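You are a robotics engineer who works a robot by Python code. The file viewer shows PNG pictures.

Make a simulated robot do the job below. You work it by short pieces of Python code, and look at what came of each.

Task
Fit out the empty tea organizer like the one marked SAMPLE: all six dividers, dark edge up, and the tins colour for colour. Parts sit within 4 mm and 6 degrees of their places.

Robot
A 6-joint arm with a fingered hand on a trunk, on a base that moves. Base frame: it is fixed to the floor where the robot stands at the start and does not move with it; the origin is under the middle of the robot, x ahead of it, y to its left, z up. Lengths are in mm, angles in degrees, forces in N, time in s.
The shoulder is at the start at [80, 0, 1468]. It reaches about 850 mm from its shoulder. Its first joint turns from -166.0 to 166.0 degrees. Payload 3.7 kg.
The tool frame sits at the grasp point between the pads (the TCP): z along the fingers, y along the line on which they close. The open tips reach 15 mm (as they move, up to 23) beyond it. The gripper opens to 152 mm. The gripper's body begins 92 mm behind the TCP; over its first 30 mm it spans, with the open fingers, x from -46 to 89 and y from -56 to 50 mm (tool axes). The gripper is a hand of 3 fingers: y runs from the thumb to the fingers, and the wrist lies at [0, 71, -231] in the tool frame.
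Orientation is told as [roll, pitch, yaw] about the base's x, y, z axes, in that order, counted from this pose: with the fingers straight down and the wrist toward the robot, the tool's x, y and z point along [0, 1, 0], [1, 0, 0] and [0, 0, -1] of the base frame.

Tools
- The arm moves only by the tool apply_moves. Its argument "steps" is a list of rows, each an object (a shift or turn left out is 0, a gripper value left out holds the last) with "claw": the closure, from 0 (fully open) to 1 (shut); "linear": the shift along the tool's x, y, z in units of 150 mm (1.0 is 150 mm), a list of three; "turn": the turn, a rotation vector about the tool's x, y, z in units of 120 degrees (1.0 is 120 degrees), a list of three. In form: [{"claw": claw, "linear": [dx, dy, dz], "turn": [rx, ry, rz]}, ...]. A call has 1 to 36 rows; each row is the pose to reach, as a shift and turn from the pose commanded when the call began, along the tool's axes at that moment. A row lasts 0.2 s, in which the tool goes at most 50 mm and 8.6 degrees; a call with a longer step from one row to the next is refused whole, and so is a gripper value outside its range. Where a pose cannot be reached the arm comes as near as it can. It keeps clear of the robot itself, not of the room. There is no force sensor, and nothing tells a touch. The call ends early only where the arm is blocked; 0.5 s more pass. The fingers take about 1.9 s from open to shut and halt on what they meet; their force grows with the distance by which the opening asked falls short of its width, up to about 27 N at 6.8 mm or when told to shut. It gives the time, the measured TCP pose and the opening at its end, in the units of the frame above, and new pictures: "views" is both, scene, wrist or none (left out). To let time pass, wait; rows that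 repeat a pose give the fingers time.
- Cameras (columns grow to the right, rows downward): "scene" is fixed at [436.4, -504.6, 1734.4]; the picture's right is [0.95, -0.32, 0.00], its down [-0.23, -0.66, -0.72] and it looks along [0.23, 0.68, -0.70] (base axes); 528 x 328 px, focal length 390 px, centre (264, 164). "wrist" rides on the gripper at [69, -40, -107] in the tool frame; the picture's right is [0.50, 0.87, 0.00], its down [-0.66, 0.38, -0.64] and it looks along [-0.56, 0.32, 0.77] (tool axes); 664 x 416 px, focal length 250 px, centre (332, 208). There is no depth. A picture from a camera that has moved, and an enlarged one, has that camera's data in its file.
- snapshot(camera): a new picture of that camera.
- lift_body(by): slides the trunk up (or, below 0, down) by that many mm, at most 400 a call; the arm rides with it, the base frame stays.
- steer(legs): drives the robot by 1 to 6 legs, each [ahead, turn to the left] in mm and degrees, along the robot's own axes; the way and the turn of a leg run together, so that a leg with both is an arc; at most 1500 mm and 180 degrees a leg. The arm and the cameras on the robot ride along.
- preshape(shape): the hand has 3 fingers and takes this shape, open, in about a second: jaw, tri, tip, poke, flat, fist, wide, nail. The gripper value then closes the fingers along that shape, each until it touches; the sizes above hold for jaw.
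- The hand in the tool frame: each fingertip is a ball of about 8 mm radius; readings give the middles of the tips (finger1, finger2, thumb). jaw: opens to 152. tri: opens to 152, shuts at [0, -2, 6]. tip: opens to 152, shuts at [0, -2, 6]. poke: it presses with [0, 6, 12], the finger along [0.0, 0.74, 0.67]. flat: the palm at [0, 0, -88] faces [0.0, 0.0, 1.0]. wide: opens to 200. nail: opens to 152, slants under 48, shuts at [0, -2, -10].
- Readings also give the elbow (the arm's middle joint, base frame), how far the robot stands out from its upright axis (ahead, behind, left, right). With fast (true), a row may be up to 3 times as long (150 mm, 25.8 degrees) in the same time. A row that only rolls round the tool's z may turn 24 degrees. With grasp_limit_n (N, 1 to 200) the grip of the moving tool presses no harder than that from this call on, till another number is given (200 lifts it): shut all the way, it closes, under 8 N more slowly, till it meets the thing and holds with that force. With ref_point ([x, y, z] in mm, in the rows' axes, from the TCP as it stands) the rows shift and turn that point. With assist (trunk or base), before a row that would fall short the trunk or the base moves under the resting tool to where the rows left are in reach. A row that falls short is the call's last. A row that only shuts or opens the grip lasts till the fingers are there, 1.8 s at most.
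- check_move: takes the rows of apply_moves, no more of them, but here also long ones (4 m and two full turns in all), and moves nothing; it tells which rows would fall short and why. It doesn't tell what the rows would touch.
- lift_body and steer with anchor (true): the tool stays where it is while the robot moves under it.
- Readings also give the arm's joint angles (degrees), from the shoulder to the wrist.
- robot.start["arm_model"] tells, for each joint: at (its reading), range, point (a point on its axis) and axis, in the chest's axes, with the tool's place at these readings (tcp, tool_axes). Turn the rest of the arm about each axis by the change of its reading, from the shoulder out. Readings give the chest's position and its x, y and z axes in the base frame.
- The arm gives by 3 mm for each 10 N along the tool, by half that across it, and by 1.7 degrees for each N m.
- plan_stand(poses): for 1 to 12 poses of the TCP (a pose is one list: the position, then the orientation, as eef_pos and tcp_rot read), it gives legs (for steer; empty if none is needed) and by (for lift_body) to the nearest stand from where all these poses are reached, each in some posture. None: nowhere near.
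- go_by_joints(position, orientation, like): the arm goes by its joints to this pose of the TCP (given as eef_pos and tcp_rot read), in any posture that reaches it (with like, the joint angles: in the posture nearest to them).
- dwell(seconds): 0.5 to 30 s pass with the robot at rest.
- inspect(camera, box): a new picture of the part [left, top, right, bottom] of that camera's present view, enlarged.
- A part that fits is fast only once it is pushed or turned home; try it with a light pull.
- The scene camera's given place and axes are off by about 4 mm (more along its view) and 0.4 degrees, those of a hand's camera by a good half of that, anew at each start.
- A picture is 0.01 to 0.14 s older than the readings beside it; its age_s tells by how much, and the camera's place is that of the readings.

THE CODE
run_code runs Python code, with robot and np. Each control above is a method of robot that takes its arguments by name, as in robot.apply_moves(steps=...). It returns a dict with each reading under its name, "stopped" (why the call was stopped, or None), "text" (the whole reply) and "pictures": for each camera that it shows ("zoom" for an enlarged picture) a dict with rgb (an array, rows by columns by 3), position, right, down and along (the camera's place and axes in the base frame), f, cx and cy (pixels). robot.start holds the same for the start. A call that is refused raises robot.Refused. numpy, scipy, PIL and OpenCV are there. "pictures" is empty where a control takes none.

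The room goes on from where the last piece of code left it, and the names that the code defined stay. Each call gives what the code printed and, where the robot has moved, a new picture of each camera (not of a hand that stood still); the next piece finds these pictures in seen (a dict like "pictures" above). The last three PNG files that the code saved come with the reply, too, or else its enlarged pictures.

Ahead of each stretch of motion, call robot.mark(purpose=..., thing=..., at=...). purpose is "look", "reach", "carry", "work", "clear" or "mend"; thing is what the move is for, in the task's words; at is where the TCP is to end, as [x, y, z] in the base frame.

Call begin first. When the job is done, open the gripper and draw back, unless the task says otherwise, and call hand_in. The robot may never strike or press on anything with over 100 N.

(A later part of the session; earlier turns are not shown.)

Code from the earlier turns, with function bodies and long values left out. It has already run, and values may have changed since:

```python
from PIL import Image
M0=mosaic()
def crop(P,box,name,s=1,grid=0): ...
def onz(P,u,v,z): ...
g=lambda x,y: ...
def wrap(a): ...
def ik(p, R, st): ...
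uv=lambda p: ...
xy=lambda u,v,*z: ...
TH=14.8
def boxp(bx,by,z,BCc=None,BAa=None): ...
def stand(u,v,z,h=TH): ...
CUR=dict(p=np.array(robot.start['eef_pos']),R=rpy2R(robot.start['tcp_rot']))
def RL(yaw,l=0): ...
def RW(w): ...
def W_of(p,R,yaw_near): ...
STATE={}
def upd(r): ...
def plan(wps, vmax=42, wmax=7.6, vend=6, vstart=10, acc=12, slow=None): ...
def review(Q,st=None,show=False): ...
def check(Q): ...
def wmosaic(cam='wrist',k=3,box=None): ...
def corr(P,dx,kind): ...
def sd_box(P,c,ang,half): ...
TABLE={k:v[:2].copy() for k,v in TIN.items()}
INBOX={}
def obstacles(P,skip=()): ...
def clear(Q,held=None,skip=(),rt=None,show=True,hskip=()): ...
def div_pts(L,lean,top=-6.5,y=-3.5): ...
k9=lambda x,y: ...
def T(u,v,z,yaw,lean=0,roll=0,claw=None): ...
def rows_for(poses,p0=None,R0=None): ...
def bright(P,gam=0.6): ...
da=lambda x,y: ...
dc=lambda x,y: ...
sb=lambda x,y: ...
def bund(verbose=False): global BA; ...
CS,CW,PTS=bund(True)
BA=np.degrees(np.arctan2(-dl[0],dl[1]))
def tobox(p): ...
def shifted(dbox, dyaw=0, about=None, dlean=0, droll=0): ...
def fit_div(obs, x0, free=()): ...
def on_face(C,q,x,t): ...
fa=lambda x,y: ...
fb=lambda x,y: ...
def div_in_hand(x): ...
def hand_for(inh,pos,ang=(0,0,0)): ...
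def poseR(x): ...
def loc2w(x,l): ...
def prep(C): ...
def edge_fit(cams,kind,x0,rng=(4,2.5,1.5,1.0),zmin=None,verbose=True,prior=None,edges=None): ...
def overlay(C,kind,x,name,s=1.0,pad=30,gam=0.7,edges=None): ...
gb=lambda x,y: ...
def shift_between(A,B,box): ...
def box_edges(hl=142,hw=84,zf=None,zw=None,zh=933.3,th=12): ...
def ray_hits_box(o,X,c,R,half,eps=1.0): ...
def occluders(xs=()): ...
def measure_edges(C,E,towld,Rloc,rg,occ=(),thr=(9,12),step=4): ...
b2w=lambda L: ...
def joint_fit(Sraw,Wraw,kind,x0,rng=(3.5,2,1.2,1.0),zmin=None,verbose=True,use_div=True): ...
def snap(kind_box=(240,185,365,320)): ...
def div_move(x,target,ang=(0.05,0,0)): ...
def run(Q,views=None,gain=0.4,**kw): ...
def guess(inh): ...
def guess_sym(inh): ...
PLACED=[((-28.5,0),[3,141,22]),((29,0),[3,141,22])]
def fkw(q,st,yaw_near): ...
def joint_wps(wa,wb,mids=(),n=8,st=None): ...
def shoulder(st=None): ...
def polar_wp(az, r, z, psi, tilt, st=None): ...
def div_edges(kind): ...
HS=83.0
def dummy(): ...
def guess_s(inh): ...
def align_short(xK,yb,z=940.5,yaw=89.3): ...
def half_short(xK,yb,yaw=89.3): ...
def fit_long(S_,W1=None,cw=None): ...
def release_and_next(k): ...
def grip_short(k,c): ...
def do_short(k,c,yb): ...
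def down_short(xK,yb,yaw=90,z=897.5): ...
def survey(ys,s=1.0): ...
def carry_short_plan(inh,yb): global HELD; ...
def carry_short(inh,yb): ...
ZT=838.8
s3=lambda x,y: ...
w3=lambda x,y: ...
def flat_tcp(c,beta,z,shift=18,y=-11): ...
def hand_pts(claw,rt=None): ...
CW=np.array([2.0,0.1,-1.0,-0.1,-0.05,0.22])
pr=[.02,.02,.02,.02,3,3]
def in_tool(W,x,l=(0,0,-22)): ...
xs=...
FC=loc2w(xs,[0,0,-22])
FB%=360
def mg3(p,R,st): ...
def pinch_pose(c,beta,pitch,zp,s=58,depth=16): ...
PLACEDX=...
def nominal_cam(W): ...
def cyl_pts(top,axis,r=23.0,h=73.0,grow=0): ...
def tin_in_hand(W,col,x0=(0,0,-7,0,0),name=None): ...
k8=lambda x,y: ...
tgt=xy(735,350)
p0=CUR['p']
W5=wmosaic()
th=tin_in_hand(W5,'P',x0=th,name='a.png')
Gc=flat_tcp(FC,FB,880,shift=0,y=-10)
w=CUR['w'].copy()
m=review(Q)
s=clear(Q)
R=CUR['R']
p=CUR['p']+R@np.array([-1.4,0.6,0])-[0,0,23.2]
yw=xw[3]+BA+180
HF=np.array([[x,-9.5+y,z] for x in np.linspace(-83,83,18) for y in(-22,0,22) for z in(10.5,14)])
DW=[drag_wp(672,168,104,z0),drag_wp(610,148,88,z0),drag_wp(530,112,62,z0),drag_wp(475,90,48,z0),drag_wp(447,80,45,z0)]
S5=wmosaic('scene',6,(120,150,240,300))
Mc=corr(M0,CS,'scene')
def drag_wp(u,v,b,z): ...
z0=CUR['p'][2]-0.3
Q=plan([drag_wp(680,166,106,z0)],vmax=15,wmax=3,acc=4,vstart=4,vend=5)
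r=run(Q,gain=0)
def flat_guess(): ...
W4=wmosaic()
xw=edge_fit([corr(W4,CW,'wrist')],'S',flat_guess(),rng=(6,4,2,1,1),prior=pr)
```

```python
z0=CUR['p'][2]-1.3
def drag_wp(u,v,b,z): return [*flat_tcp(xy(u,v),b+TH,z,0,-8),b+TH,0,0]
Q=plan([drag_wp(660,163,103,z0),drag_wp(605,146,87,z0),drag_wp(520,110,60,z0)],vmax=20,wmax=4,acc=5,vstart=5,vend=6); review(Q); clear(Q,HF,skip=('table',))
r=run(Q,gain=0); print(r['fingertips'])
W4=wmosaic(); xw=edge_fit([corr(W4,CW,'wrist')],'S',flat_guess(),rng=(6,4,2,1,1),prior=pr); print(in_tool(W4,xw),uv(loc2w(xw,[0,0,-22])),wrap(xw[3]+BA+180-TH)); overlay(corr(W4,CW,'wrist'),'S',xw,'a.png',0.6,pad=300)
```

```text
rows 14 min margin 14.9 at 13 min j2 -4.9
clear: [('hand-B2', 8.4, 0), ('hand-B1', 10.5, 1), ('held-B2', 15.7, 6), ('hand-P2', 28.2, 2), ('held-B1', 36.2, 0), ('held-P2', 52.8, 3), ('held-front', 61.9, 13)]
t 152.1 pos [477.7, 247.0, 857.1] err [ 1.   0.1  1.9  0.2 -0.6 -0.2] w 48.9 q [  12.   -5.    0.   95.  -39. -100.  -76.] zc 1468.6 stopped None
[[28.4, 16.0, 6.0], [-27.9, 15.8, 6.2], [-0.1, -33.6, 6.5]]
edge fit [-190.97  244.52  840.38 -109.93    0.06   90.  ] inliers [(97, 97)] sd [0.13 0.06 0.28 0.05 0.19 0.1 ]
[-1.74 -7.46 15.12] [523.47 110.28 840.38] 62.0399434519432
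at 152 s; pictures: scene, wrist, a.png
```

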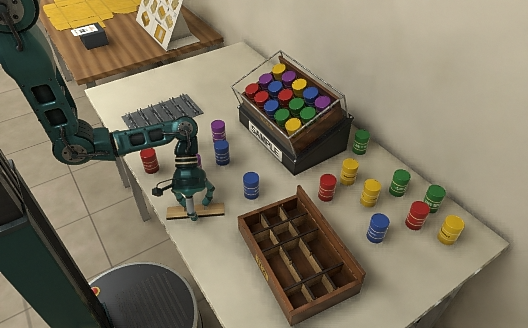

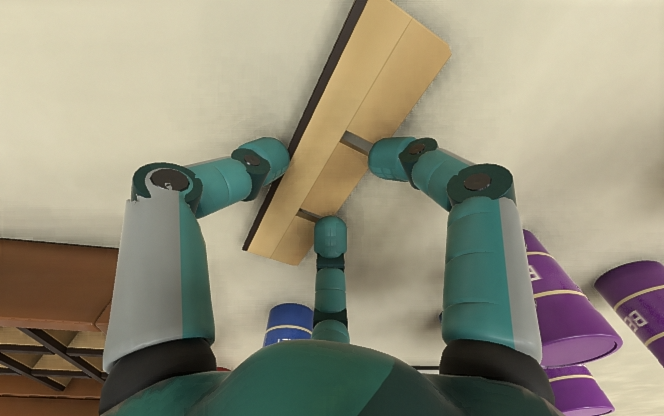

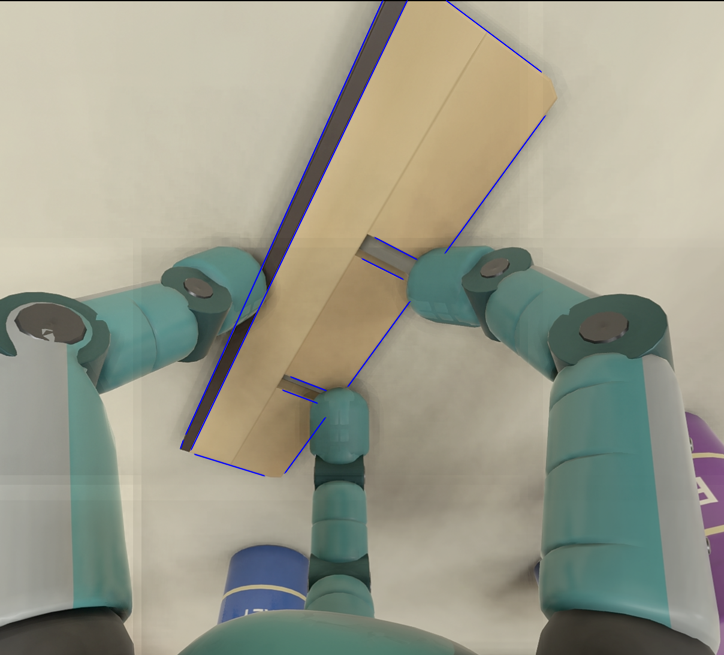

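```python
import inspect as _ins
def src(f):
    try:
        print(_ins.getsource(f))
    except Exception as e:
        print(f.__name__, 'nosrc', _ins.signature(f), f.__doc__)
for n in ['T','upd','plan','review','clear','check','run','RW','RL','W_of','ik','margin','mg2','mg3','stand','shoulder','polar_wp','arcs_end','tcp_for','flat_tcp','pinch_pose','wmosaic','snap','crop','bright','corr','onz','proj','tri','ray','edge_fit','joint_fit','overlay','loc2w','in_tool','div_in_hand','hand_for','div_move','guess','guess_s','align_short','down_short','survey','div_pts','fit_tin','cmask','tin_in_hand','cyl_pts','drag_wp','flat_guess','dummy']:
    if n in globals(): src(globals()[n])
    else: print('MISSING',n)
print(CUR['p'],CUR['w'],CUR['claw'])
print(HF,pr,xw,z0)
```

```text
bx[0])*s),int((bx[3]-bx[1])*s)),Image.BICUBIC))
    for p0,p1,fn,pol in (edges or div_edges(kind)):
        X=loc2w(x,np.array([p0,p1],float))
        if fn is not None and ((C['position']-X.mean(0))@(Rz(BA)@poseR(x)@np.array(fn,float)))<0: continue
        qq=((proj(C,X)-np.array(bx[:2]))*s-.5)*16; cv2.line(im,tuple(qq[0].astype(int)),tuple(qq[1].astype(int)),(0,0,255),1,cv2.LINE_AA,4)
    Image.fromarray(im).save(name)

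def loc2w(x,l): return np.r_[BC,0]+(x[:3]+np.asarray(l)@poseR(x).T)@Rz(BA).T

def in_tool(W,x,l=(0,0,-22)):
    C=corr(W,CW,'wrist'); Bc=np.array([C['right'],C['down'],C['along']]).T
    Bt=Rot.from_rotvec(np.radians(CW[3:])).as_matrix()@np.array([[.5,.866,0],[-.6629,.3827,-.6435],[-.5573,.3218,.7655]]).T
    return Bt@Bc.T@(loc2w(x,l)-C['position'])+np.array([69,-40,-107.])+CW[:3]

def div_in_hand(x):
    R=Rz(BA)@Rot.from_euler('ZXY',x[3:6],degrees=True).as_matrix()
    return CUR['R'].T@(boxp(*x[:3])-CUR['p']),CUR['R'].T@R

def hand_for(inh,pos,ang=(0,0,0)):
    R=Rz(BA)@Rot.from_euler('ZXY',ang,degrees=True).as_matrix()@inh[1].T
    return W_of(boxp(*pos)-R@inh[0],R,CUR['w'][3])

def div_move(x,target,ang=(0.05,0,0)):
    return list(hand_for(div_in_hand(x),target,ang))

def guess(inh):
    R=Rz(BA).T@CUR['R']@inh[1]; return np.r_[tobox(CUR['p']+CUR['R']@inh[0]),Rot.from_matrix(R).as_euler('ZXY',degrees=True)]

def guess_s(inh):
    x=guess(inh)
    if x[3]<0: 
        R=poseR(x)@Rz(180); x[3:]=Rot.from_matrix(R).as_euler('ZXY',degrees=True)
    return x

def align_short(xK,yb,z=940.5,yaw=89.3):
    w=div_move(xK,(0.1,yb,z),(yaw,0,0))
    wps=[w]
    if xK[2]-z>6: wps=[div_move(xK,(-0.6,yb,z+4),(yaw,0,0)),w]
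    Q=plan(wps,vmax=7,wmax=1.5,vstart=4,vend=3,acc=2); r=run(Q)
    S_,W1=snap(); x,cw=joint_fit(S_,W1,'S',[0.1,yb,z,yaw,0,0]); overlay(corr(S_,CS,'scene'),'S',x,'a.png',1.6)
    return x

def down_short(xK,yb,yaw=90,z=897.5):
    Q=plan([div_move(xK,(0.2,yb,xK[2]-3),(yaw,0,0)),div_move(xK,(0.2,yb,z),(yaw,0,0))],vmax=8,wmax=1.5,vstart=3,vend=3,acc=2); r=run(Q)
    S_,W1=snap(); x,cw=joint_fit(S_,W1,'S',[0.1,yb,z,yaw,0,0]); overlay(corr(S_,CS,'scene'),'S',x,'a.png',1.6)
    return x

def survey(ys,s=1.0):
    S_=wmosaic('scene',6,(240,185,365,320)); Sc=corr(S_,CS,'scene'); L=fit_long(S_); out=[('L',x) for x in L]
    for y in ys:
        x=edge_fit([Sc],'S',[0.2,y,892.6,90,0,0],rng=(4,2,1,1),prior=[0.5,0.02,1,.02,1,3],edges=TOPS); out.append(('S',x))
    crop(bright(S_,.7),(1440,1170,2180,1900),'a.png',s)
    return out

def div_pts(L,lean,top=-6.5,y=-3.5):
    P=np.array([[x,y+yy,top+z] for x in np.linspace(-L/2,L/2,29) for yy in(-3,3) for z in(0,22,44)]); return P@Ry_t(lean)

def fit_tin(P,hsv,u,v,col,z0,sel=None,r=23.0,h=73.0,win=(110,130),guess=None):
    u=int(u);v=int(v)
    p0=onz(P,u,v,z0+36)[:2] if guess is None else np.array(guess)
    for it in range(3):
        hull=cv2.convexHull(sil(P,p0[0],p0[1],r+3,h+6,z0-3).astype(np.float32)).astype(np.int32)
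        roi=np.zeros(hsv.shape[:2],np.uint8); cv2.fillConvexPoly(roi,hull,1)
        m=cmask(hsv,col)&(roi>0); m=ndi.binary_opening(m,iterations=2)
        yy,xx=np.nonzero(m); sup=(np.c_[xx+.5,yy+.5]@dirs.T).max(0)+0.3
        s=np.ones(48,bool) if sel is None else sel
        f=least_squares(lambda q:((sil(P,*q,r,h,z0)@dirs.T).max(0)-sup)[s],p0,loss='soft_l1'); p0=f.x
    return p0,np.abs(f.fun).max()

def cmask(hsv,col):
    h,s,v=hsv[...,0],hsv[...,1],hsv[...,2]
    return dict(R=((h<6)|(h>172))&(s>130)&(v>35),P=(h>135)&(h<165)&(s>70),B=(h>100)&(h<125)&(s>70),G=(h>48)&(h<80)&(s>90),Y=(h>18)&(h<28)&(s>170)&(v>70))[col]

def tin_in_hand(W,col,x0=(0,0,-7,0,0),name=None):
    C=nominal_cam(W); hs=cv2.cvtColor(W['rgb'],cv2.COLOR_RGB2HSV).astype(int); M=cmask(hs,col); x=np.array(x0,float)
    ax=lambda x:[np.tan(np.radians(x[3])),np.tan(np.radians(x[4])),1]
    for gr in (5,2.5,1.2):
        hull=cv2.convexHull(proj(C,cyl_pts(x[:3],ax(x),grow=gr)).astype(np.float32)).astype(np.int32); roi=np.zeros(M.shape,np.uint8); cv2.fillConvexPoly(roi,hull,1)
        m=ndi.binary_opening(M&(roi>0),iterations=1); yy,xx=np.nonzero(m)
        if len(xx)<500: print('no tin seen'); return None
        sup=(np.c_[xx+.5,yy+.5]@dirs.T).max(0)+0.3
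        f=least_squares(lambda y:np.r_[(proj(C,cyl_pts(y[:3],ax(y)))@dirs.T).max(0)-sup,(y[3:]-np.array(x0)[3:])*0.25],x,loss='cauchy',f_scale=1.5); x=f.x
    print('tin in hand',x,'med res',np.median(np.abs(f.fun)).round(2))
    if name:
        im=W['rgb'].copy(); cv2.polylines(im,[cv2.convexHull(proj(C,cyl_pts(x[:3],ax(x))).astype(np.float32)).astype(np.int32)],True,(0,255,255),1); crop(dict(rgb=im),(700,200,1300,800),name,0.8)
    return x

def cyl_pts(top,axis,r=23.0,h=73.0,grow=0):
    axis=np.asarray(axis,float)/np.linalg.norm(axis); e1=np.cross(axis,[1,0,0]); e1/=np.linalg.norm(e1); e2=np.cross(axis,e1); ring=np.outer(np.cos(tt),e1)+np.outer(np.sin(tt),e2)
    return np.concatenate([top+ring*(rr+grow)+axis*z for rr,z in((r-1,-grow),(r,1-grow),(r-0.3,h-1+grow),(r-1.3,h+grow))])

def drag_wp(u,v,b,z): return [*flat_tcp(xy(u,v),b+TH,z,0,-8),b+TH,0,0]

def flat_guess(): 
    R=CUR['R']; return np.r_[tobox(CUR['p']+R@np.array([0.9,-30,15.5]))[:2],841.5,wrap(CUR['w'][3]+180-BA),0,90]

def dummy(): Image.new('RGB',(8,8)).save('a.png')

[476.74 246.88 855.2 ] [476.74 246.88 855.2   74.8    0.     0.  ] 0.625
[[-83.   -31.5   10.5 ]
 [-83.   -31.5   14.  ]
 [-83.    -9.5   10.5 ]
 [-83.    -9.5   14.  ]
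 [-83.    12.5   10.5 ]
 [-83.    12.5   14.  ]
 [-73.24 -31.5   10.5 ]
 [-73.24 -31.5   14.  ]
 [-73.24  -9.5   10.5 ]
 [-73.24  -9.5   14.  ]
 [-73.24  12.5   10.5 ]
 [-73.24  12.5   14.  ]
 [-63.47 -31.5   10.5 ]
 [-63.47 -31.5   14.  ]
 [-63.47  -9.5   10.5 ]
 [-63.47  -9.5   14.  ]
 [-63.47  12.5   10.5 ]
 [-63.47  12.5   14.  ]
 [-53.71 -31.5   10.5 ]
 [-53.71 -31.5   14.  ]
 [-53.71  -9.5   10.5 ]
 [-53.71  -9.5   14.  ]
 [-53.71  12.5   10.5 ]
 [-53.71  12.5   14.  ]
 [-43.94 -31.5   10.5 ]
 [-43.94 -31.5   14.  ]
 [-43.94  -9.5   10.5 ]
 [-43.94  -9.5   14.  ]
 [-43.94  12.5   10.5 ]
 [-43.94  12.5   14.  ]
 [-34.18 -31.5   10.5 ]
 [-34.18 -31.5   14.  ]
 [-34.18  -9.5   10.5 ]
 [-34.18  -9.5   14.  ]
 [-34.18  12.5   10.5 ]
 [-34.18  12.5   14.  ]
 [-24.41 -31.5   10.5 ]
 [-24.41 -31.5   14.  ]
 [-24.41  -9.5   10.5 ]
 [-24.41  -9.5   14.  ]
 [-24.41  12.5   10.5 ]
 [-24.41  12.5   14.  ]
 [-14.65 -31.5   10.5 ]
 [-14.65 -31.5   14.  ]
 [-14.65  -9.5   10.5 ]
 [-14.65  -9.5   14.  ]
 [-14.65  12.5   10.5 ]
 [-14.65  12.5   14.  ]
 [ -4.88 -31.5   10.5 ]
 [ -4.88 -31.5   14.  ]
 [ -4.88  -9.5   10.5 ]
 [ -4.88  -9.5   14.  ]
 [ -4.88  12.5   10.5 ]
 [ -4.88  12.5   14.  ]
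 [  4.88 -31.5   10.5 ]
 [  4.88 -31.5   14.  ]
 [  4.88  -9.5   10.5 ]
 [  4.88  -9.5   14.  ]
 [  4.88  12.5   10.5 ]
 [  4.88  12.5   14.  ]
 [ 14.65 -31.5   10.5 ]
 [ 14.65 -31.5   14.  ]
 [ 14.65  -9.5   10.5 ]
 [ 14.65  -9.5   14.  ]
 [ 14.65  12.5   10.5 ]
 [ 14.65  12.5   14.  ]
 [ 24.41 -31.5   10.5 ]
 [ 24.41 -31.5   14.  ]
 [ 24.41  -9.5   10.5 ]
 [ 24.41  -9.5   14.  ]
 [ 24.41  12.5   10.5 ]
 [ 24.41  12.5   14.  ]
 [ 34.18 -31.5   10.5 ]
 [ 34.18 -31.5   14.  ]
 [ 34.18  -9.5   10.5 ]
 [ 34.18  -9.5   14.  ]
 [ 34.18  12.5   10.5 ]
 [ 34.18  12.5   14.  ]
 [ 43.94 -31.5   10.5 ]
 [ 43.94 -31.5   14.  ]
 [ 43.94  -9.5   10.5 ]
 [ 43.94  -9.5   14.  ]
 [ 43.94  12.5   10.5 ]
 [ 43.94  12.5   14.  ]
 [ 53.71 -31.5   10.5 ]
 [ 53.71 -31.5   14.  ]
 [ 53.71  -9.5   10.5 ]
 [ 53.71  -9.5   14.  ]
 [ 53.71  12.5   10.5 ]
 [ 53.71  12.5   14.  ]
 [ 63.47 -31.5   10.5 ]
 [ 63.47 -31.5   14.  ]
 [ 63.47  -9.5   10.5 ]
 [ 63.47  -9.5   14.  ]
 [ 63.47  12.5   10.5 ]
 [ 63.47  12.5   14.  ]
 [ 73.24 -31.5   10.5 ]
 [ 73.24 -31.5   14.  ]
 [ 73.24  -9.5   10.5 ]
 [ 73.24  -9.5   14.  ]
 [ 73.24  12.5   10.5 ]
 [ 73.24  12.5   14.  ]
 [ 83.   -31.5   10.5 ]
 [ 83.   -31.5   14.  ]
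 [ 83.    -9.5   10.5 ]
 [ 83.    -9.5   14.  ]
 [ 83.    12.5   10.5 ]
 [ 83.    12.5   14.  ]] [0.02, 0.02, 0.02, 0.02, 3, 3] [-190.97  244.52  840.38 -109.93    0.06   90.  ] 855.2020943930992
at 152 s; pictures: none, as the robot has not moved
```

```python
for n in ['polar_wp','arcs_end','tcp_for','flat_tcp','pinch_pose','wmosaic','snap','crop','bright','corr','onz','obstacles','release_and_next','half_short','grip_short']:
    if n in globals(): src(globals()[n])
print(CUR['st'],TABLE,INBOX,PLACED,PLACEDX, HS)
S_=robot.snapshot(camera='scene')['pictures']['scene']; W1=robot.snapshot(camera='wrist')['pictures']['wrist']
Image.fromarray(S_['rgb']).resize((1056,656),Image.BICUBIC).save('a.png'); Image.fromarray(W1['rgb']).save('b.png')
```

```text
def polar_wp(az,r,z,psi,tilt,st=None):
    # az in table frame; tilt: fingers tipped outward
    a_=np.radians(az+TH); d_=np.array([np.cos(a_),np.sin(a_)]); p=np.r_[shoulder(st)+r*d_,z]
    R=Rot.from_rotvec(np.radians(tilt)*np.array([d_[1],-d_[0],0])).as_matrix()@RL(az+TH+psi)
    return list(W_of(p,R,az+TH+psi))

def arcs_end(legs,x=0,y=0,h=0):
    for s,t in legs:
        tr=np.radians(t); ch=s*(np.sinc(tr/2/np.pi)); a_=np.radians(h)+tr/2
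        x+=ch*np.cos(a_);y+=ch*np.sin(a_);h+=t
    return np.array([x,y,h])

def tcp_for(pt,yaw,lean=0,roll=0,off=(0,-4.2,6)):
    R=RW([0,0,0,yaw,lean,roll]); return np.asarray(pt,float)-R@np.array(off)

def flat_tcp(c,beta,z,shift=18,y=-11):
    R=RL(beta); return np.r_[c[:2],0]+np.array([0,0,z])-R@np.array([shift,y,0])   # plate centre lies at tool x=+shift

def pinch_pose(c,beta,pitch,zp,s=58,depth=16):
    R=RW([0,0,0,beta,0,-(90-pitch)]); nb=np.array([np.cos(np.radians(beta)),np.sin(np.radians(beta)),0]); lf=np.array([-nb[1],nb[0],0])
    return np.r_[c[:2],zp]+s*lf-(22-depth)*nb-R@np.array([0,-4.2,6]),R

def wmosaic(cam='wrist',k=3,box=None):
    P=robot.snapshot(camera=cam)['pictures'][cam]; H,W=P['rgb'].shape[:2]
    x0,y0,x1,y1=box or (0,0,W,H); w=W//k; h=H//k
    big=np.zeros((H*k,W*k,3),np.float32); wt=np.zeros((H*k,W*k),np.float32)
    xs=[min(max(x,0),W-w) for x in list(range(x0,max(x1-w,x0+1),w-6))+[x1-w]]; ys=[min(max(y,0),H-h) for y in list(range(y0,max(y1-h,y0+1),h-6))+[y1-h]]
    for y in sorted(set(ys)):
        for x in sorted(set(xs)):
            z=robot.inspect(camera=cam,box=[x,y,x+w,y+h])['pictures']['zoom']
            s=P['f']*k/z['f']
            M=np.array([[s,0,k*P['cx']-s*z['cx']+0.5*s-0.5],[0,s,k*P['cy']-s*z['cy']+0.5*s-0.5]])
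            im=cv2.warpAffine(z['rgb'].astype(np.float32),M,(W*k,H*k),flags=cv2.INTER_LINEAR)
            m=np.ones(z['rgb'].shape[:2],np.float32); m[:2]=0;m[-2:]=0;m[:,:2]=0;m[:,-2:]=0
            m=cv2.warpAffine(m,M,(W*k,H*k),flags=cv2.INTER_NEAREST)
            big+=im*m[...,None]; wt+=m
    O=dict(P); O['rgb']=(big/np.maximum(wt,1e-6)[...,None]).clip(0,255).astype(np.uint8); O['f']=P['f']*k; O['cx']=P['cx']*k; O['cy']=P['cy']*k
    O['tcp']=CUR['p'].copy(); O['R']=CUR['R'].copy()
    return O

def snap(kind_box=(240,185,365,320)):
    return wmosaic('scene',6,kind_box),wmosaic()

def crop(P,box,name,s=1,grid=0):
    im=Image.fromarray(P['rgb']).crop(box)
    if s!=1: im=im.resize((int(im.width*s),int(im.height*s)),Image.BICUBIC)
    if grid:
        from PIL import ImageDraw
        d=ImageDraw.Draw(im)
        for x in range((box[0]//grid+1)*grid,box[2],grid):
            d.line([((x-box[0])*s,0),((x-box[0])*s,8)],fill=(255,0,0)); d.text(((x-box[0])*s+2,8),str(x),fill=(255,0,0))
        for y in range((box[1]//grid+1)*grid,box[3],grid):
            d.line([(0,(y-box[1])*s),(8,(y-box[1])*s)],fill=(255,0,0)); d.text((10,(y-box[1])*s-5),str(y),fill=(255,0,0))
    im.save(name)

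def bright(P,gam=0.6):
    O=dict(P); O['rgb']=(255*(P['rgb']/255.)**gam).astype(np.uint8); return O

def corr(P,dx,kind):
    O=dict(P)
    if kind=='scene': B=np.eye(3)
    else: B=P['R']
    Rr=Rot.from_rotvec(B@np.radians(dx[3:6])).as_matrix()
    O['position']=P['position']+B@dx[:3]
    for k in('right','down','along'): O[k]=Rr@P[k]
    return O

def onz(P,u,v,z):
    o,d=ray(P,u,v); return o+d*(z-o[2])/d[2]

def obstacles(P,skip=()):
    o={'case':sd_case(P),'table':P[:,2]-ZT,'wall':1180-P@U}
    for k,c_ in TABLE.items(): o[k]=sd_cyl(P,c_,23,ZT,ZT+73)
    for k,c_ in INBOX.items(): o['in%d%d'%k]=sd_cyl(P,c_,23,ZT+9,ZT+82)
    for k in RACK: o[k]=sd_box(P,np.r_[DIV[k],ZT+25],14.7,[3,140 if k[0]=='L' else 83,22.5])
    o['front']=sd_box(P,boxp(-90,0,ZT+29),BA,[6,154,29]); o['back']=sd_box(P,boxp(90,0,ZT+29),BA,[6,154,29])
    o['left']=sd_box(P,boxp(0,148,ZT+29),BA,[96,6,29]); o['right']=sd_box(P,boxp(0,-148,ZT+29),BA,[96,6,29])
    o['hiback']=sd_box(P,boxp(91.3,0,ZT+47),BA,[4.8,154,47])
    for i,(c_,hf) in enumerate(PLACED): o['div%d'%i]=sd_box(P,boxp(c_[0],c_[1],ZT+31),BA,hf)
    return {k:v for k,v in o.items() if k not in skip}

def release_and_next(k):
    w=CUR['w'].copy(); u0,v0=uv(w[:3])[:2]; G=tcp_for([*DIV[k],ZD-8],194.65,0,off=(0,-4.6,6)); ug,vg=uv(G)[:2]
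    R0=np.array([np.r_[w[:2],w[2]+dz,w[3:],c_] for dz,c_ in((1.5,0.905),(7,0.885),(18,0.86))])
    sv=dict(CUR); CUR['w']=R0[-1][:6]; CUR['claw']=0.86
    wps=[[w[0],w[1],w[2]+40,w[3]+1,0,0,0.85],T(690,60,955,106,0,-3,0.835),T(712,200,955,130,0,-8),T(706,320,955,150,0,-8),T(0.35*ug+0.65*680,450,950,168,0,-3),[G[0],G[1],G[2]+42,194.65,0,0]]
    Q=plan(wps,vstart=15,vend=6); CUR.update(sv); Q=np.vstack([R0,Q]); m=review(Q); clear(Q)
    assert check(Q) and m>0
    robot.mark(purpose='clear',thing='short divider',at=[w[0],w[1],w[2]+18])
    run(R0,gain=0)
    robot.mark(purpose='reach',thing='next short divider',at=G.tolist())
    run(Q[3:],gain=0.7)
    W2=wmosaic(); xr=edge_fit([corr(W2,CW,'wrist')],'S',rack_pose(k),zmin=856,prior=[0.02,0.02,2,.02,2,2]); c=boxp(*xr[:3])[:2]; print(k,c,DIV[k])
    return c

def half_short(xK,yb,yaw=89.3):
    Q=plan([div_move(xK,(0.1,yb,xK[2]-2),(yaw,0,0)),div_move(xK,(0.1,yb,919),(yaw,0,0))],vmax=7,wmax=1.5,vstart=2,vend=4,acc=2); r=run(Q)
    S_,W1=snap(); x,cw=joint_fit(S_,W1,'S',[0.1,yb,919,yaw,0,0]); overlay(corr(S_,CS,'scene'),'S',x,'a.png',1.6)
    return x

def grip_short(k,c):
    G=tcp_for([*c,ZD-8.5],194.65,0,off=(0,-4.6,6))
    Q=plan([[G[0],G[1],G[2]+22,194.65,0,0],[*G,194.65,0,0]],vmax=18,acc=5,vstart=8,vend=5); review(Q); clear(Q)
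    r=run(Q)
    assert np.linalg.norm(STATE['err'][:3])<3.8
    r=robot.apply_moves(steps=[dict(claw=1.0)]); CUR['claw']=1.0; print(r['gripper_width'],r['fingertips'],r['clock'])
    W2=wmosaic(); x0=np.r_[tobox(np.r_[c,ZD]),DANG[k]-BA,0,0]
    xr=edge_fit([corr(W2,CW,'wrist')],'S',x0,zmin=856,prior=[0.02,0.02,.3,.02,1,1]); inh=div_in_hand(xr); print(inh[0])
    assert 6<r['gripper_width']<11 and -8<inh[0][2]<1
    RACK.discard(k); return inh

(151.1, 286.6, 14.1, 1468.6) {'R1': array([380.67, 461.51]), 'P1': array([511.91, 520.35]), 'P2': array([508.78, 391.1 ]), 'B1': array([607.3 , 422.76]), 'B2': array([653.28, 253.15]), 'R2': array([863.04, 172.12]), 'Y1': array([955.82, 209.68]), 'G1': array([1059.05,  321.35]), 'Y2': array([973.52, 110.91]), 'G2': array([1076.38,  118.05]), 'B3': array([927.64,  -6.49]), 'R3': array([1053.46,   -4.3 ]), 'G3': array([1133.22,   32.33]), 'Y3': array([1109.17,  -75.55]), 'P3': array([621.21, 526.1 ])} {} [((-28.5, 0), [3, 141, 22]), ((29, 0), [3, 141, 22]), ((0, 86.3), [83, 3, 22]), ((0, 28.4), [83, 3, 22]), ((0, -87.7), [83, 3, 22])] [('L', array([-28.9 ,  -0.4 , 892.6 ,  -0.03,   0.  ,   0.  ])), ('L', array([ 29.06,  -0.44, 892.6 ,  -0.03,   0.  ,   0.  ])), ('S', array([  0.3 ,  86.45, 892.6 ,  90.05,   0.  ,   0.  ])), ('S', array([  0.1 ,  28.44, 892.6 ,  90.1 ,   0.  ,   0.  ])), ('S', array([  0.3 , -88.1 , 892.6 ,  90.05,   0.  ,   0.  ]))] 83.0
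at 152 s; pictures: a.png, b.png
```

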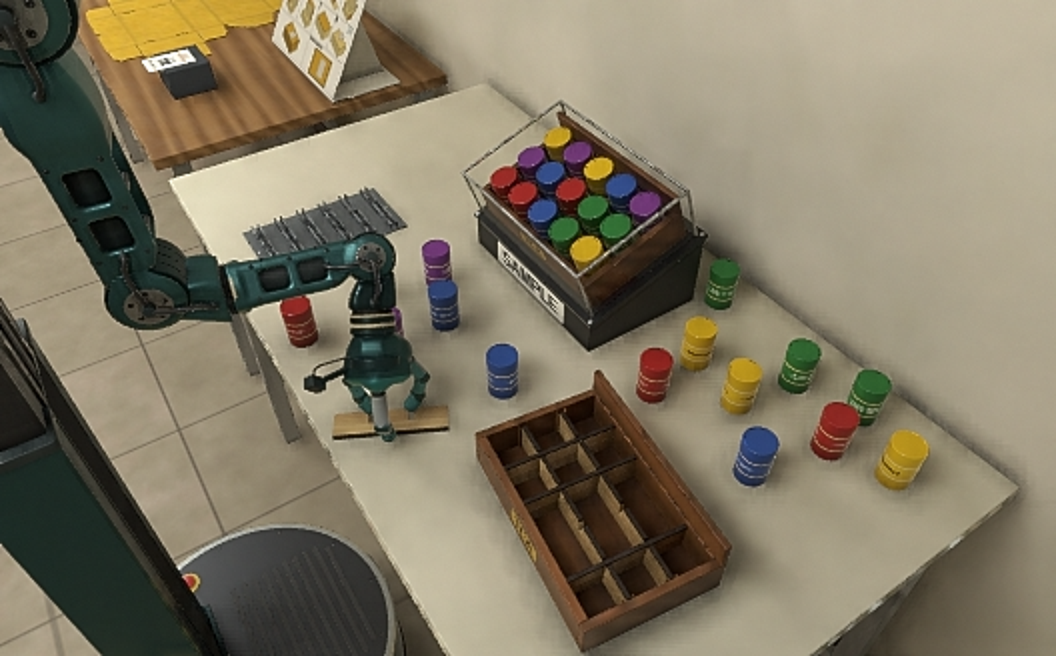

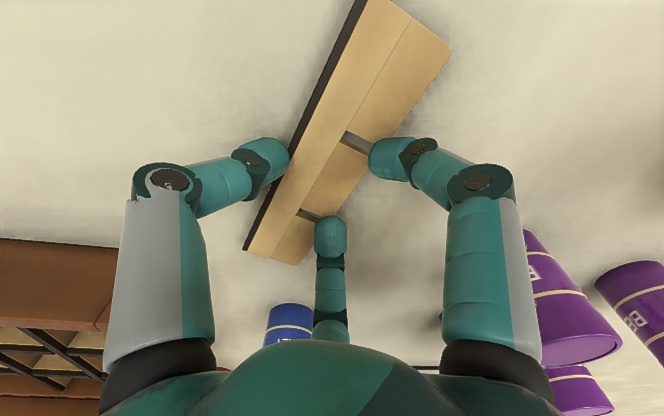

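```python
wE=drag_wp(449,80,45,z0)
Q=plan([wE],vmax=14,wmax=3,vstart=5,vend=3,acc=3); review(Q); clear(Q); check(Q)
robot.mark(purpose='mend',thing='fallen short divider',at=[float(x) for x in wE[:3]])
r=run(Q,grasp_limit_n=8)
S_=wmosaic('scene',6,(130,170,260,280)); W1=wmosaic()
x0=np.r_[tobox(CUR['p']+CUR['R']@np.array([-1.7,-7.5-22,15.1]))[:2],841.5,wrap(CUR['w'][3]+180-BA+2),0,90]
print(x0,xw)
crop(bright(S_,.8),(780,1020,1560,1680),'a.png',1.2); crop(W1,(0,0,1992,1248),'b.png',0.5)
```

```text
rows 8 min margin 14.0 at 4 min j2 -11.1
clear: [('hand-table', 1.9, 0), ('hand-B2', 90.4, 0), ('hand-P2', 93.7, 0), ('hand-front', 105.7, 4), ('hand-left', 105.7, 4), ('hand-B1', 147.5, 0), ('hand-R1', 150.8, 0)]
check: every row is in reach
t 154.1 pos [419.5, 199.5, 856.8] err [ 1.8  0.6  1.6  0.2 -0.6 -0.3] w 49.0 q [  26.  -11.    0.  101.  -38. -101.  -75.] zc 1468.7 stopped None
[-263.73  206.71  841.5  -124.89    0.     90.  ] [-190.97  244.52  840.38 -109.93    0.06   90.  ]
at 154 s; pictures: scene, wrist, a.png, b.png
```

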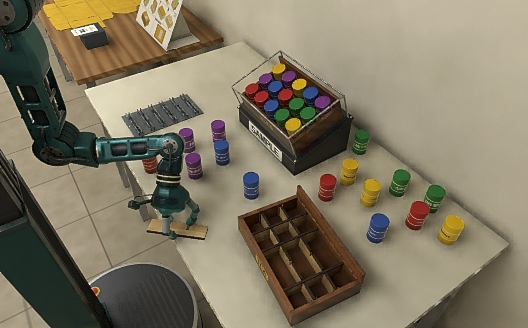

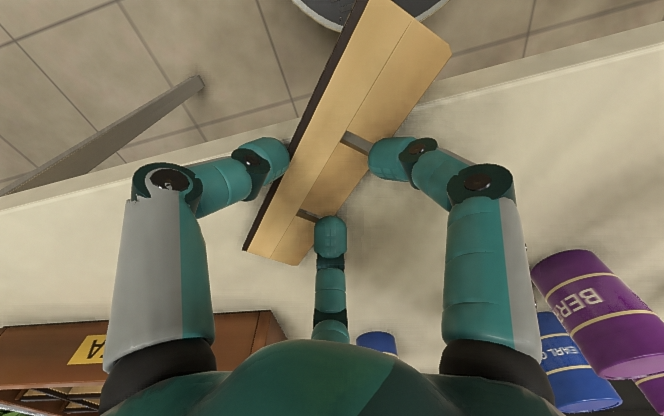

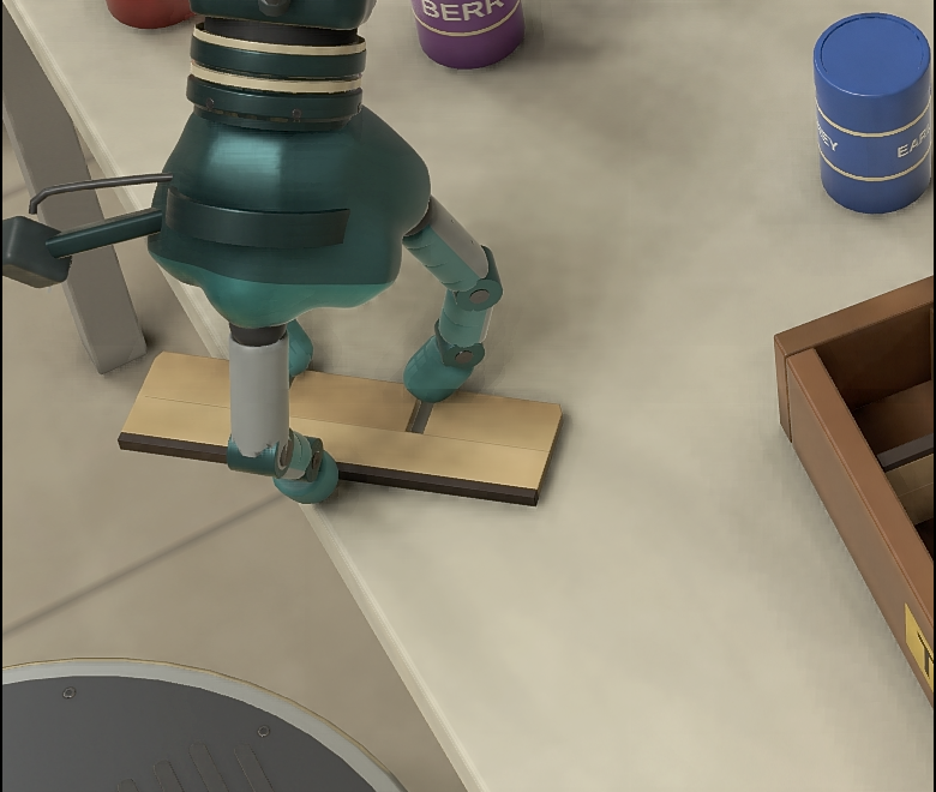

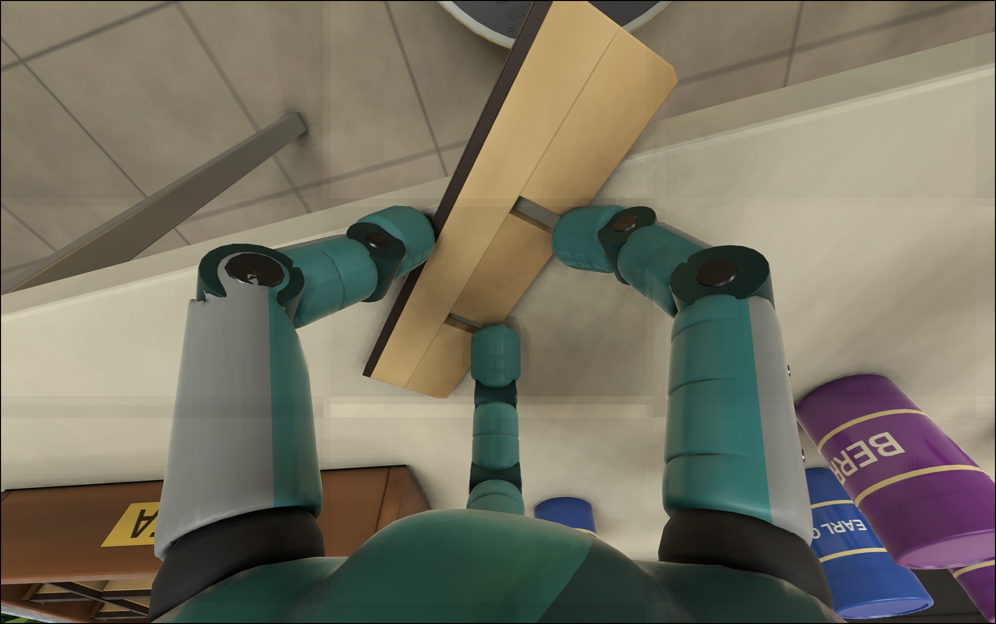

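```python
Sc=corr(S_,CS,'scene'); Wc=corr(W1,CW,'wrist')
xs_=edge_fit([Sc],'S',x0,rng=(4,2,1,1),prior=[0.02,0.02,2,0.02,3,3]); 
xw=edge_fit([Wc],'S',x0,rng=(4,2,1,1),prior=pr)
for x in (xs_,xw):
    c=loc2w(x,(0,0,-22)); print('centre',uv(c),c)
    for l in [(0,83,0),(0,-83,0),(0,83,-44),(0,-83,-44)]: print(l,uv(loc2w(x,l)))
overlay(Sc,'S',xs_,'a.png',2)
# table edge points
for (a_,b_) in [(330,545),(400,660),(470,770),(150,262)]:
    print('edge scene',uv(onz(Sc,780+a_/1.2,1020+b_/1.2,ZT)))
for (a_,b_) in [(620,158),(990,68),(100,294),(200,270)]:
    print('edge wrist',uv(onz(Wc,a_*2,b_*2,ZT)))
print(CUR['w'],STATE['r']['fingertips'])
```

```text
edge fit [-262.02  207.15  841.51 -124.98   -0.03   90.  ] inliers [(86, 88)] sd [0.09 0.14 0.15 0.09 0.11 0.1 ]
edge fit [-262.37  207.31  840.48 -125.07    0.34   90.  ] inliers [(102, 102)] sd [0.14 0.1  0.26 0.06 0.21 0.1 ]
centre [452.59  79.86 841.51] [417.2  192.81 841.51]
(0, 83, 0) [498.27   7.15 841.47]
(0, -83, 0) [376.9  120.39 841.54]
(0, 83, -44) [528.29  39.32 841.47]
(0, -83, -44) [406.91 152.56 841.54]
centre [452.29  80.04 840.48] [416.86 192.91 840.48]
(0, 83, 0) [497.86   7.27 840.97]
(0, -83, 0) [376.66 120.68 839.99]
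(0, 83, -44) [527.92  39.39 840.97]
(0, -83, -44) [406.72 152.81 839.99]
edge scene [425.92  34.93 838.8 ]
edge scene [426.3  -24.67 838.8 ]
edge scene [427.54 -78.66 838.8 ]
edge scene [422.19 202.63 838.8 ]
edge wrist [426.62 135.88 838.8 ]
edge wrist [428.27 237.53 838.8 ]
edge wrist [427.11 -77.44 838.8 ]
edge wrist [427.85 -27.92 838.8 ]
[418.41 199.16 855.84  59.88  -0.24  -0.12] [[28.4, 16.0, 6.0], [-27.9, 15.8, 6.2], [-0.1, -33.6, 6.5]]
at 154 s; pictures: a.png
```

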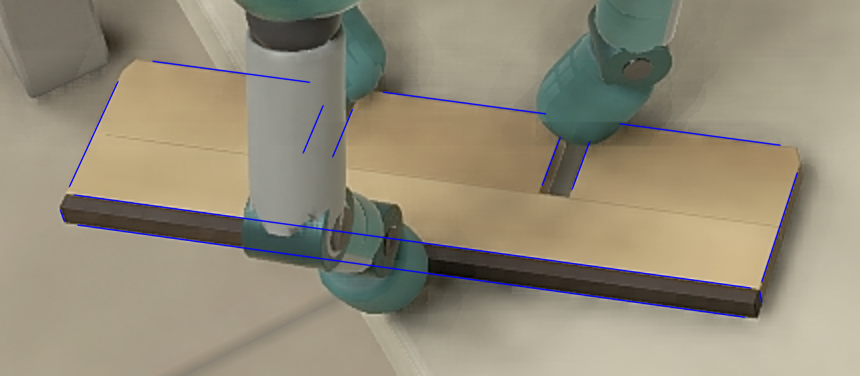

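```python
xf=(xs_+xw)/2; xf[2]=841.8; xf[4]=0
cF=loc2w(xf,(0,0,-22)); bW=wrap(xf[3]+BA+180); print(cF,bW)
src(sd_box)
_obs0=obstacles
FLAT=[True]
def obstacles(P,skip=()):
    o=_obs0(P,skip)
    if 'table' in o: o['table']=sd_box(P,np.r_[xy(803.5,300),ZT-30],TH,[376.5,762,30])
    if FLAT[0] and 'flat' not in skip: o['flat']=sd_box(P,cF,bW,[22,83,3])
    return o
pP,RP=pinch_pose(cF,bW,10,ZT+3,s=58,depth=16); wP=W_of(pP,RP,60); print(wP,uv(pP))
pre=pP-RP[:,2]*42
w=CUR['w'].copy()
R0=np.array([np.r_[w[:2],w[2]+dz,w[3:],c_] for dz,c_ in((0.5,0.60),(2,0.555),(10,0.52))])
sv=dict(CUR); CUR['w']=R0[-1][:6]; CUR['claw']=R0[-1][6]
wps=[[w[0]-2,w[1]-2,w[2]+32,w[3],0,-3,0.52],[*xy(392,72),892,bW,0,-32,0.6],[*xy(368,72),868,bW,0,-62,0.68],[*pre,bW,0,-80,0.70]]
Q=plan(wps,vstart=12,vend=6); CUR.update(sv); Q=np.vstack([R0,Q]); m=review(Q,show=True); clear(Q[3:]); check(Q)
print(uv(pre))
for q in Q[3:]:
    H=hand_pts(q[6]); o=obstacles(q[:3]+H[:,:3]@RW(q).T); print(round((o['flat']-H[:,3]).min(),1),round((o['table']-H[:,3]).min(),1),end=' | ')
```

```text
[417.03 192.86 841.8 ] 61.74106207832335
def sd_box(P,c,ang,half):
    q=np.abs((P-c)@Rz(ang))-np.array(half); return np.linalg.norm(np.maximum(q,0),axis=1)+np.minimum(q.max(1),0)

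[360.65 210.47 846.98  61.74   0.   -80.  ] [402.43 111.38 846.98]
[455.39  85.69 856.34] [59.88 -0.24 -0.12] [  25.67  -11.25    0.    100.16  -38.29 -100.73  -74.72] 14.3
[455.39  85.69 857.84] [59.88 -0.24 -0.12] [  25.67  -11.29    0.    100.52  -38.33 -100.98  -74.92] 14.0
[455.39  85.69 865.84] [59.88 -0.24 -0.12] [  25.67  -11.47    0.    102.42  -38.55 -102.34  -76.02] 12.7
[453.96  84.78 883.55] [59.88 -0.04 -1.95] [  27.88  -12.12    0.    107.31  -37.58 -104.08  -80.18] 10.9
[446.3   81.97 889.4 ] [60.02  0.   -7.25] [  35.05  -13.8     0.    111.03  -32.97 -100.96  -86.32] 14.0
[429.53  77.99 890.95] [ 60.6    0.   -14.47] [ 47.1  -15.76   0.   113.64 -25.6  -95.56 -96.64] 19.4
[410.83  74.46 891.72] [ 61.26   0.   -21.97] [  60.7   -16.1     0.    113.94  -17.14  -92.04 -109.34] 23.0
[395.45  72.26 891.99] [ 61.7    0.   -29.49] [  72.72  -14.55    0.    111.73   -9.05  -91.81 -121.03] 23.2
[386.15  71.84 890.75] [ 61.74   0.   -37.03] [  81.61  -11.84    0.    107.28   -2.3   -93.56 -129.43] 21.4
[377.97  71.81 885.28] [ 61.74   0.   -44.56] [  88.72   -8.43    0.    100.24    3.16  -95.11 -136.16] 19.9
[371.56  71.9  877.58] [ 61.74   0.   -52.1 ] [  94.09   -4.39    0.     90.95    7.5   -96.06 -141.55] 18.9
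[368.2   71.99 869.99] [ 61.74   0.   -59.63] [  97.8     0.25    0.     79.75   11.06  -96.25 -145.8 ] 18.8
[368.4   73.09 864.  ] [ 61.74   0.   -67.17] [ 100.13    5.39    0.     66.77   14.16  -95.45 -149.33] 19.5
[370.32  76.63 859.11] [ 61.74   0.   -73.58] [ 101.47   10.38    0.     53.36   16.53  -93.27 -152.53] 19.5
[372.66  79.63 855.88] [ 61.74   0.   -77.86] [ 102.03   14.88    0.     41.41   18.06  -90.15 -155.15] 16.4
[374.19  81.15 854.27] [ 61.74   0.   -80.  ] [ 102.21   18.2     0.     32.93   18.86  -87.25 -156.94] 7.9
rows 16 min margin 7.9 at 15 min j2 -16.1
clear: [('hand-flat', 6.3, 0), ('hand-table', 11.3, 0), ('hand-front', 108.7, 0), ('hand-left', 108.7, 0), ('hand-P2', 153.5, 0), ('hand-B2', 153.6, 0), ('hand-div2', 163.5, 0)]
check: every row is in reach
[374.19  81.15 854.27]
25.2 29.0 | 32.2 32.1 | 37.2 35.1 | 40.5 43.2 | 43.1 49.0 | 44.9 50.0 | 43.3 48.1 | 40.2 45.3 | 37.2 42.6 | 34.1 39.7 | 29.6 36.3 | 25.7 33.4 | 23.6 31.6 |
at 154 s; pictures: scene, wrist
```

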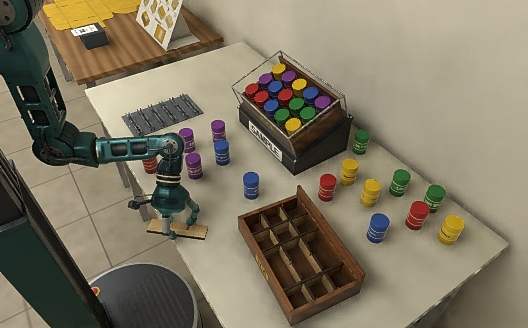

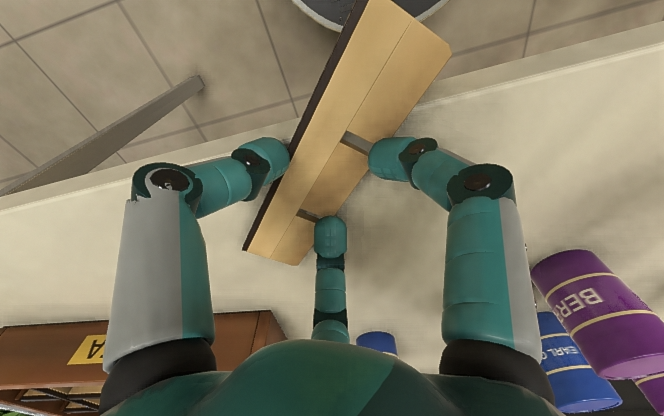

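```python
st0=CUR['st']
for zc in (1468,1430,1400,1380):
    st=(st0[0],st0[1],st0[2],zc); out=[]
    for pitch in (0,4,8):
        p,R=pinch_pose(cF,bW,pitch,ZT+3); out.append((pitch,round(mg3(p,R,st),1),round(mg3(p-R[:,2]*36,R,st),1)))
    ins=[round(mg3(boxp(-58,-25,z),RL(BA+90),st),1) for z in (945,915,893)]
    mid=[round(mg3(q[:3],RW(q),st),1) for q in Q[2:12]]
    print(zc,out,ins,mid, ik(boxp(-58,-25,915),RL(BA+90),st))
for zc in (1468,1400):
    st=stand(310,-20,zc); print([round(mg3(boxp(-58,-25,z),RL(BA+90),st),1) for z in (945,915,893)],ik(boxp(-58,-25,915),RL(BA+90),st))
```

```text
1468 [(0, -99, -99), (4, -99, -99), (8, np.float64(12.0), np.float64(-3.4))] [np.float64(32.5), np.float64(23.3), np.float64(14.1)] [np.float64(12.5), np.float64(10.8), np.float64(8.4), np.float64(12.8), np.float64(21.4), np.float64(23.0), np.float64(21.3), np.float64(19.7), np.float64(18.8), np.float64(18.6)] [  48.06   35.28    0.     48.32  -34.28  -59.85 -119.43]
1430 [(0, np.float64(11.8), -99), (4, np.float64(16.2), np.float64(14.0)), (8, np.float64(14.7), np.float64(14.4))] [np.float64(41.3), np.float64(34.6), np.float64(28.6)] [np.float64(6.2), np.float64(4.3), np.float64(7.0), np.float64(11.7), np.float64(14.8), np.float64(14.8), np.float64(13.0), np.float64(11.5), np.float64(10.5), np.float64(10.1)] [  48.06   33.71    0.     59.58  -31.69  -68.   -125.31]
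1400 [(0, np.float64(8.6), np.float64(10.6)), (4, np.float64(7.6), np.float64(7.7)), (8, np.float64(7.1), np.float64(6.0))] [np.float64(36.1), np.float64(41.3), np.float64(36.5)] [np.float64(1.2), np.float64(-0.8), np.float64(1.4), np.float64(5.6), np.float64(8.2), np.float64(8.0), np.float64(6.3), np.float64(4.9), np.float64(4.1), np.float64(3.6)] [  48.06   33.59    0.     66.32  -30.5   -73.66 -128.92]
1380 [(0, np.float64(3.3), np.float64(4.2)), (4, np.float64(2.7), np.float64(2.4)), (8, np.float64(2.5), np.float64(1.2))] [np.float64(32.8), np.float64(37.8), np.float64(40.9)] [np.float64(-2.1), np.float64(-4.3), np.float64(-2.4), np.float64(1.4), np.float64(3.7), np.float64(3.4), np.float64(1.7), np.float64(0.5), np.float64(-0.2), np.float64(-0.6)] [  48.06   33.9     0.     70.11  -29.96  -77.2  -131.05]
[np.float64(20.6), np.float64(19.2), np.float64(19.0)] [  24.74   -8.08    0.    110.15  -38.    -88.82 -110.47]
[np.float64(8.8), np.float64(14.3), np.float64(18.2)] [  24.74   -5.66    0.    122.91  -38.8  -100.75 -119.92]
at 154 s; pictures: none, as the robot has not moved
```

```python
PIT=3
pP,RP=pinch_pose(cF,bW,PIT,ZT+3,s=58,depth=16); pre=pP-RP[:,2]*39
w=CUR['w'].copy()
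R0=np.array([np.r_[w[:2],w[2]+dz,w[3:],c_] for dz,c_ in((0.5,0.60),(2,0.555),(10,0.52))])
sv=dict(CUR); CUR['w']=R0[-1][:6]; CUR['claw']=R0[-1][6]
wps=[[w[0]-2,w[1]-2,w[2]+30,w[3],0,-3,0.52],[*xy(405,78),893,bW,0,-32,0.6],[pre[0],pre[1],pre[2]+42,bW,0,-(90-PIT),0.70]]
Q=plan(wps,vstart=12,vend=6); CUR.update(sv); Q=np.vstack([R0,Q]); m=review(Q); clear(Q[3:]); ok=check(Q)
for q in Q[3:]:
    H=hand_pts(q[6]); o=obstacles(q[:3]+H[:,:3]@RW(q).T); print(round((o['flat']-H[:,3]).min(),1),end=' | ')
assert ok and m>0
robot.mark(purpose='mend',thing='fallen short divider',at=[float(x) for x in pre])
r=run(Q,grasp_limit_n=200)
S_=wmosaic('scene',6,(100,170,230,280))
xs_=edge_fit([corr(S_,CS,'scene')],'S',xf,rng=(4,2,1,1),prior=[0.02,0.02,2,0.02,3,3]); print(xf)
crop(bright(S_,.8),(600,1020,1380,1680),'a.png',1.2)
```

```text
rows 17 min margin 11.0 at 16 min j2 -16.0
clear: [('hand-flat', 6.2, 0), ('hand-table', 11.1, 0), ('hand-front', 108.8, 0), ('hand-left', 108.8, 0), ('hand-P2', 153.7, 0), ('hand-B2', 153.7, 0), ('hand-div2', 163.5, 0)]
check: every row is in reach
25.1 | 30.8 | 34.1 | 37.4 | 38.9 | 37.1 | 35.1 | 32.9 | 30.6 | 28.0 | 25.2 | 22.6 | 20.7 | 19.8 | t 158.8 pos [341.0, 175.6, 889.0] err [-0.9 -0.  -1.3  0.1 -0.   0.1] w 44.5 q [ 103.   18.    0.   35.   21.  -96. -157.] zc 1467.7 stopped None
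edge fit [-262.88  203.    841.8  -124.46   -0.02   90.  ] inliers [(97, 98)] sd [0.08 0.14 0.15 0.09 0.1  0.1 ]
[-262.19  207.23  841.8  -125.03    0.     90.  ]
at 159 s; pictures: scene, wrist, a.png
```

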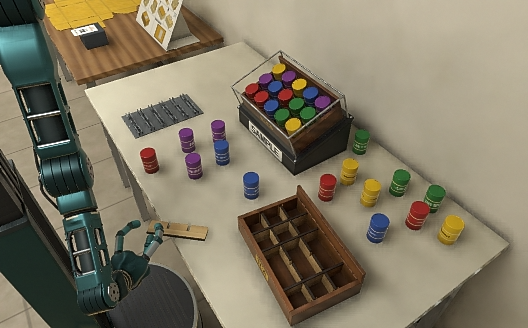

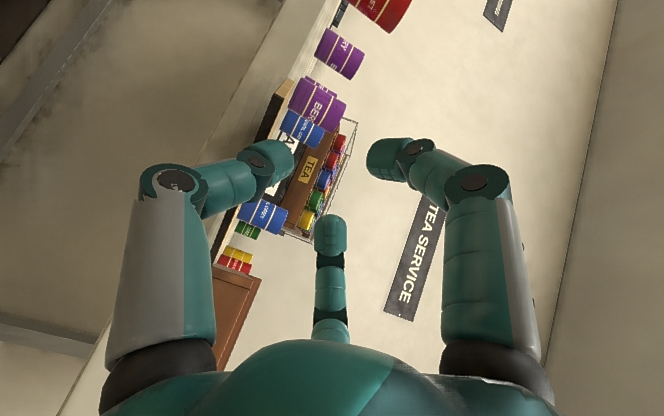

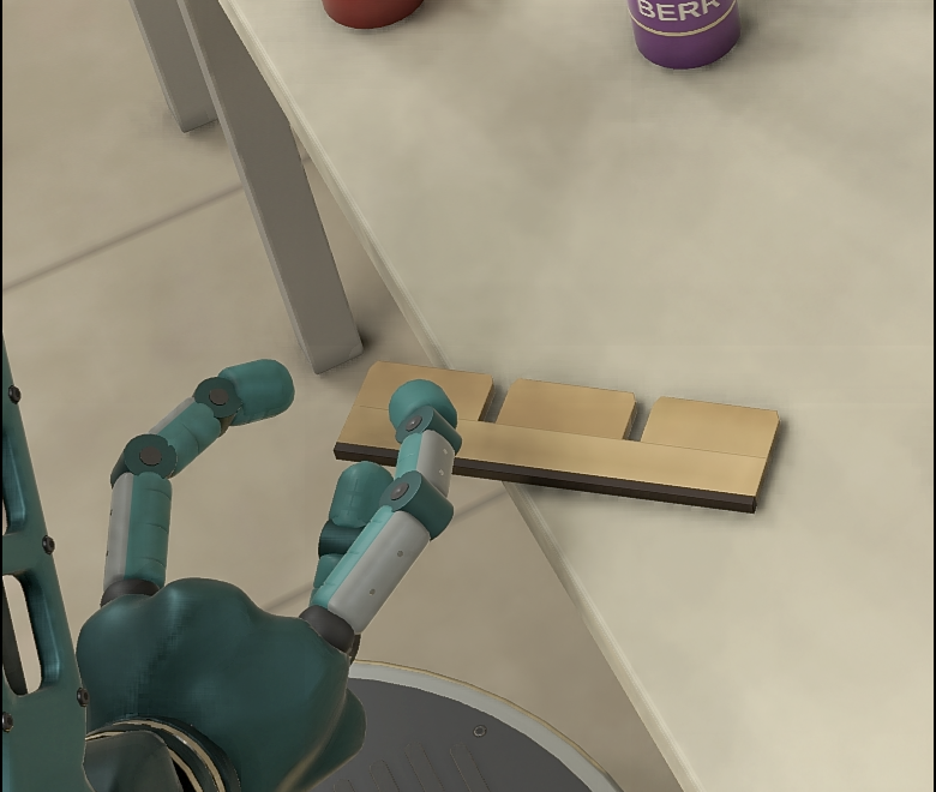

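```python
xf=xs_.copy(); xf[2]=841.8; cF=loc2w(xf,(0,0,-22)); bW=wrap(xf[3]+BA+180); print(uv(cF),bW)
Qd=np.array([np.r_[CUR['w'][:2],CUR['w'][2]-dz,CUR['w'][3:],0.7] for dz in (10,20,30,42)]); clear(Qd)
r=robot.lift_body(by=-42); upd(r); print(r['eef_pos'],r['tcp_rot'],r['chest position'],r['stopped'],CUR['w'])
S_=wmosaic('scene',6,(100,170,230,290)); W1=wmosaic()
Sc=corr(S_,CS,'scene'); Wc=corr(W1,CW,'wrist')
xs_=edge_fit([Sc],'S',xf,rng=(3,2,1,1),prior=[0.02,0.02,2,0.02,3,3])
xw=edge_fit([Wc],'S',xf,rng=(5,3,2,1,1),prior=[0.3,0.3,0.02,1,0.3,0.3])
print(in_tool(W1,xw,(0,-58,0)),CUR['R'].T@(loc2w(xf,(0,-58,0))-CUR['p']))
overlay(Wc,'S',xw,'b.png',1.5,pad=200)
crop(bright(S_,.8),(600,1020,1380,1740),'a.png',1.0)
```

```text
[451.01  76.   841.8 ] 62.30836857733004
clear: [('hand-flat', 11.6, 1), ('hand-table', 28.0, 3), ('hand-front', 199.6, 3), ('hand-left', 199.6, 3), ('hand-div2', 227.5, 3), ('hand-P2', 231.3, 0), ('hand-R1', 242.3, 3)]
[341.5, 177.1, 847.4] [0.5, -86.8, 61.3] [150.7, 287.5, 1426.2] None [341.5  177.1  847.4   61.8    0.03 -86.8 ]
edge fit [-262.87  202.99  841.8  -124.44   -0.04   90.01] inliers [(100, 100)] sd [0.08 0.14 0.15 0.09 0.1  0.1 ]
edge fit [-263.09  204.57  842.7  -124.42   -0.18   90.35] inliers [(62, 71)] sd [1.01 0.77 0.29 0.31 0.12 0.46]
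[-2.76 -2.46 25.12] [-2.96 -4.27 23.48]
at 160 s; pictures: scene, wrist, b.png, a.png
```

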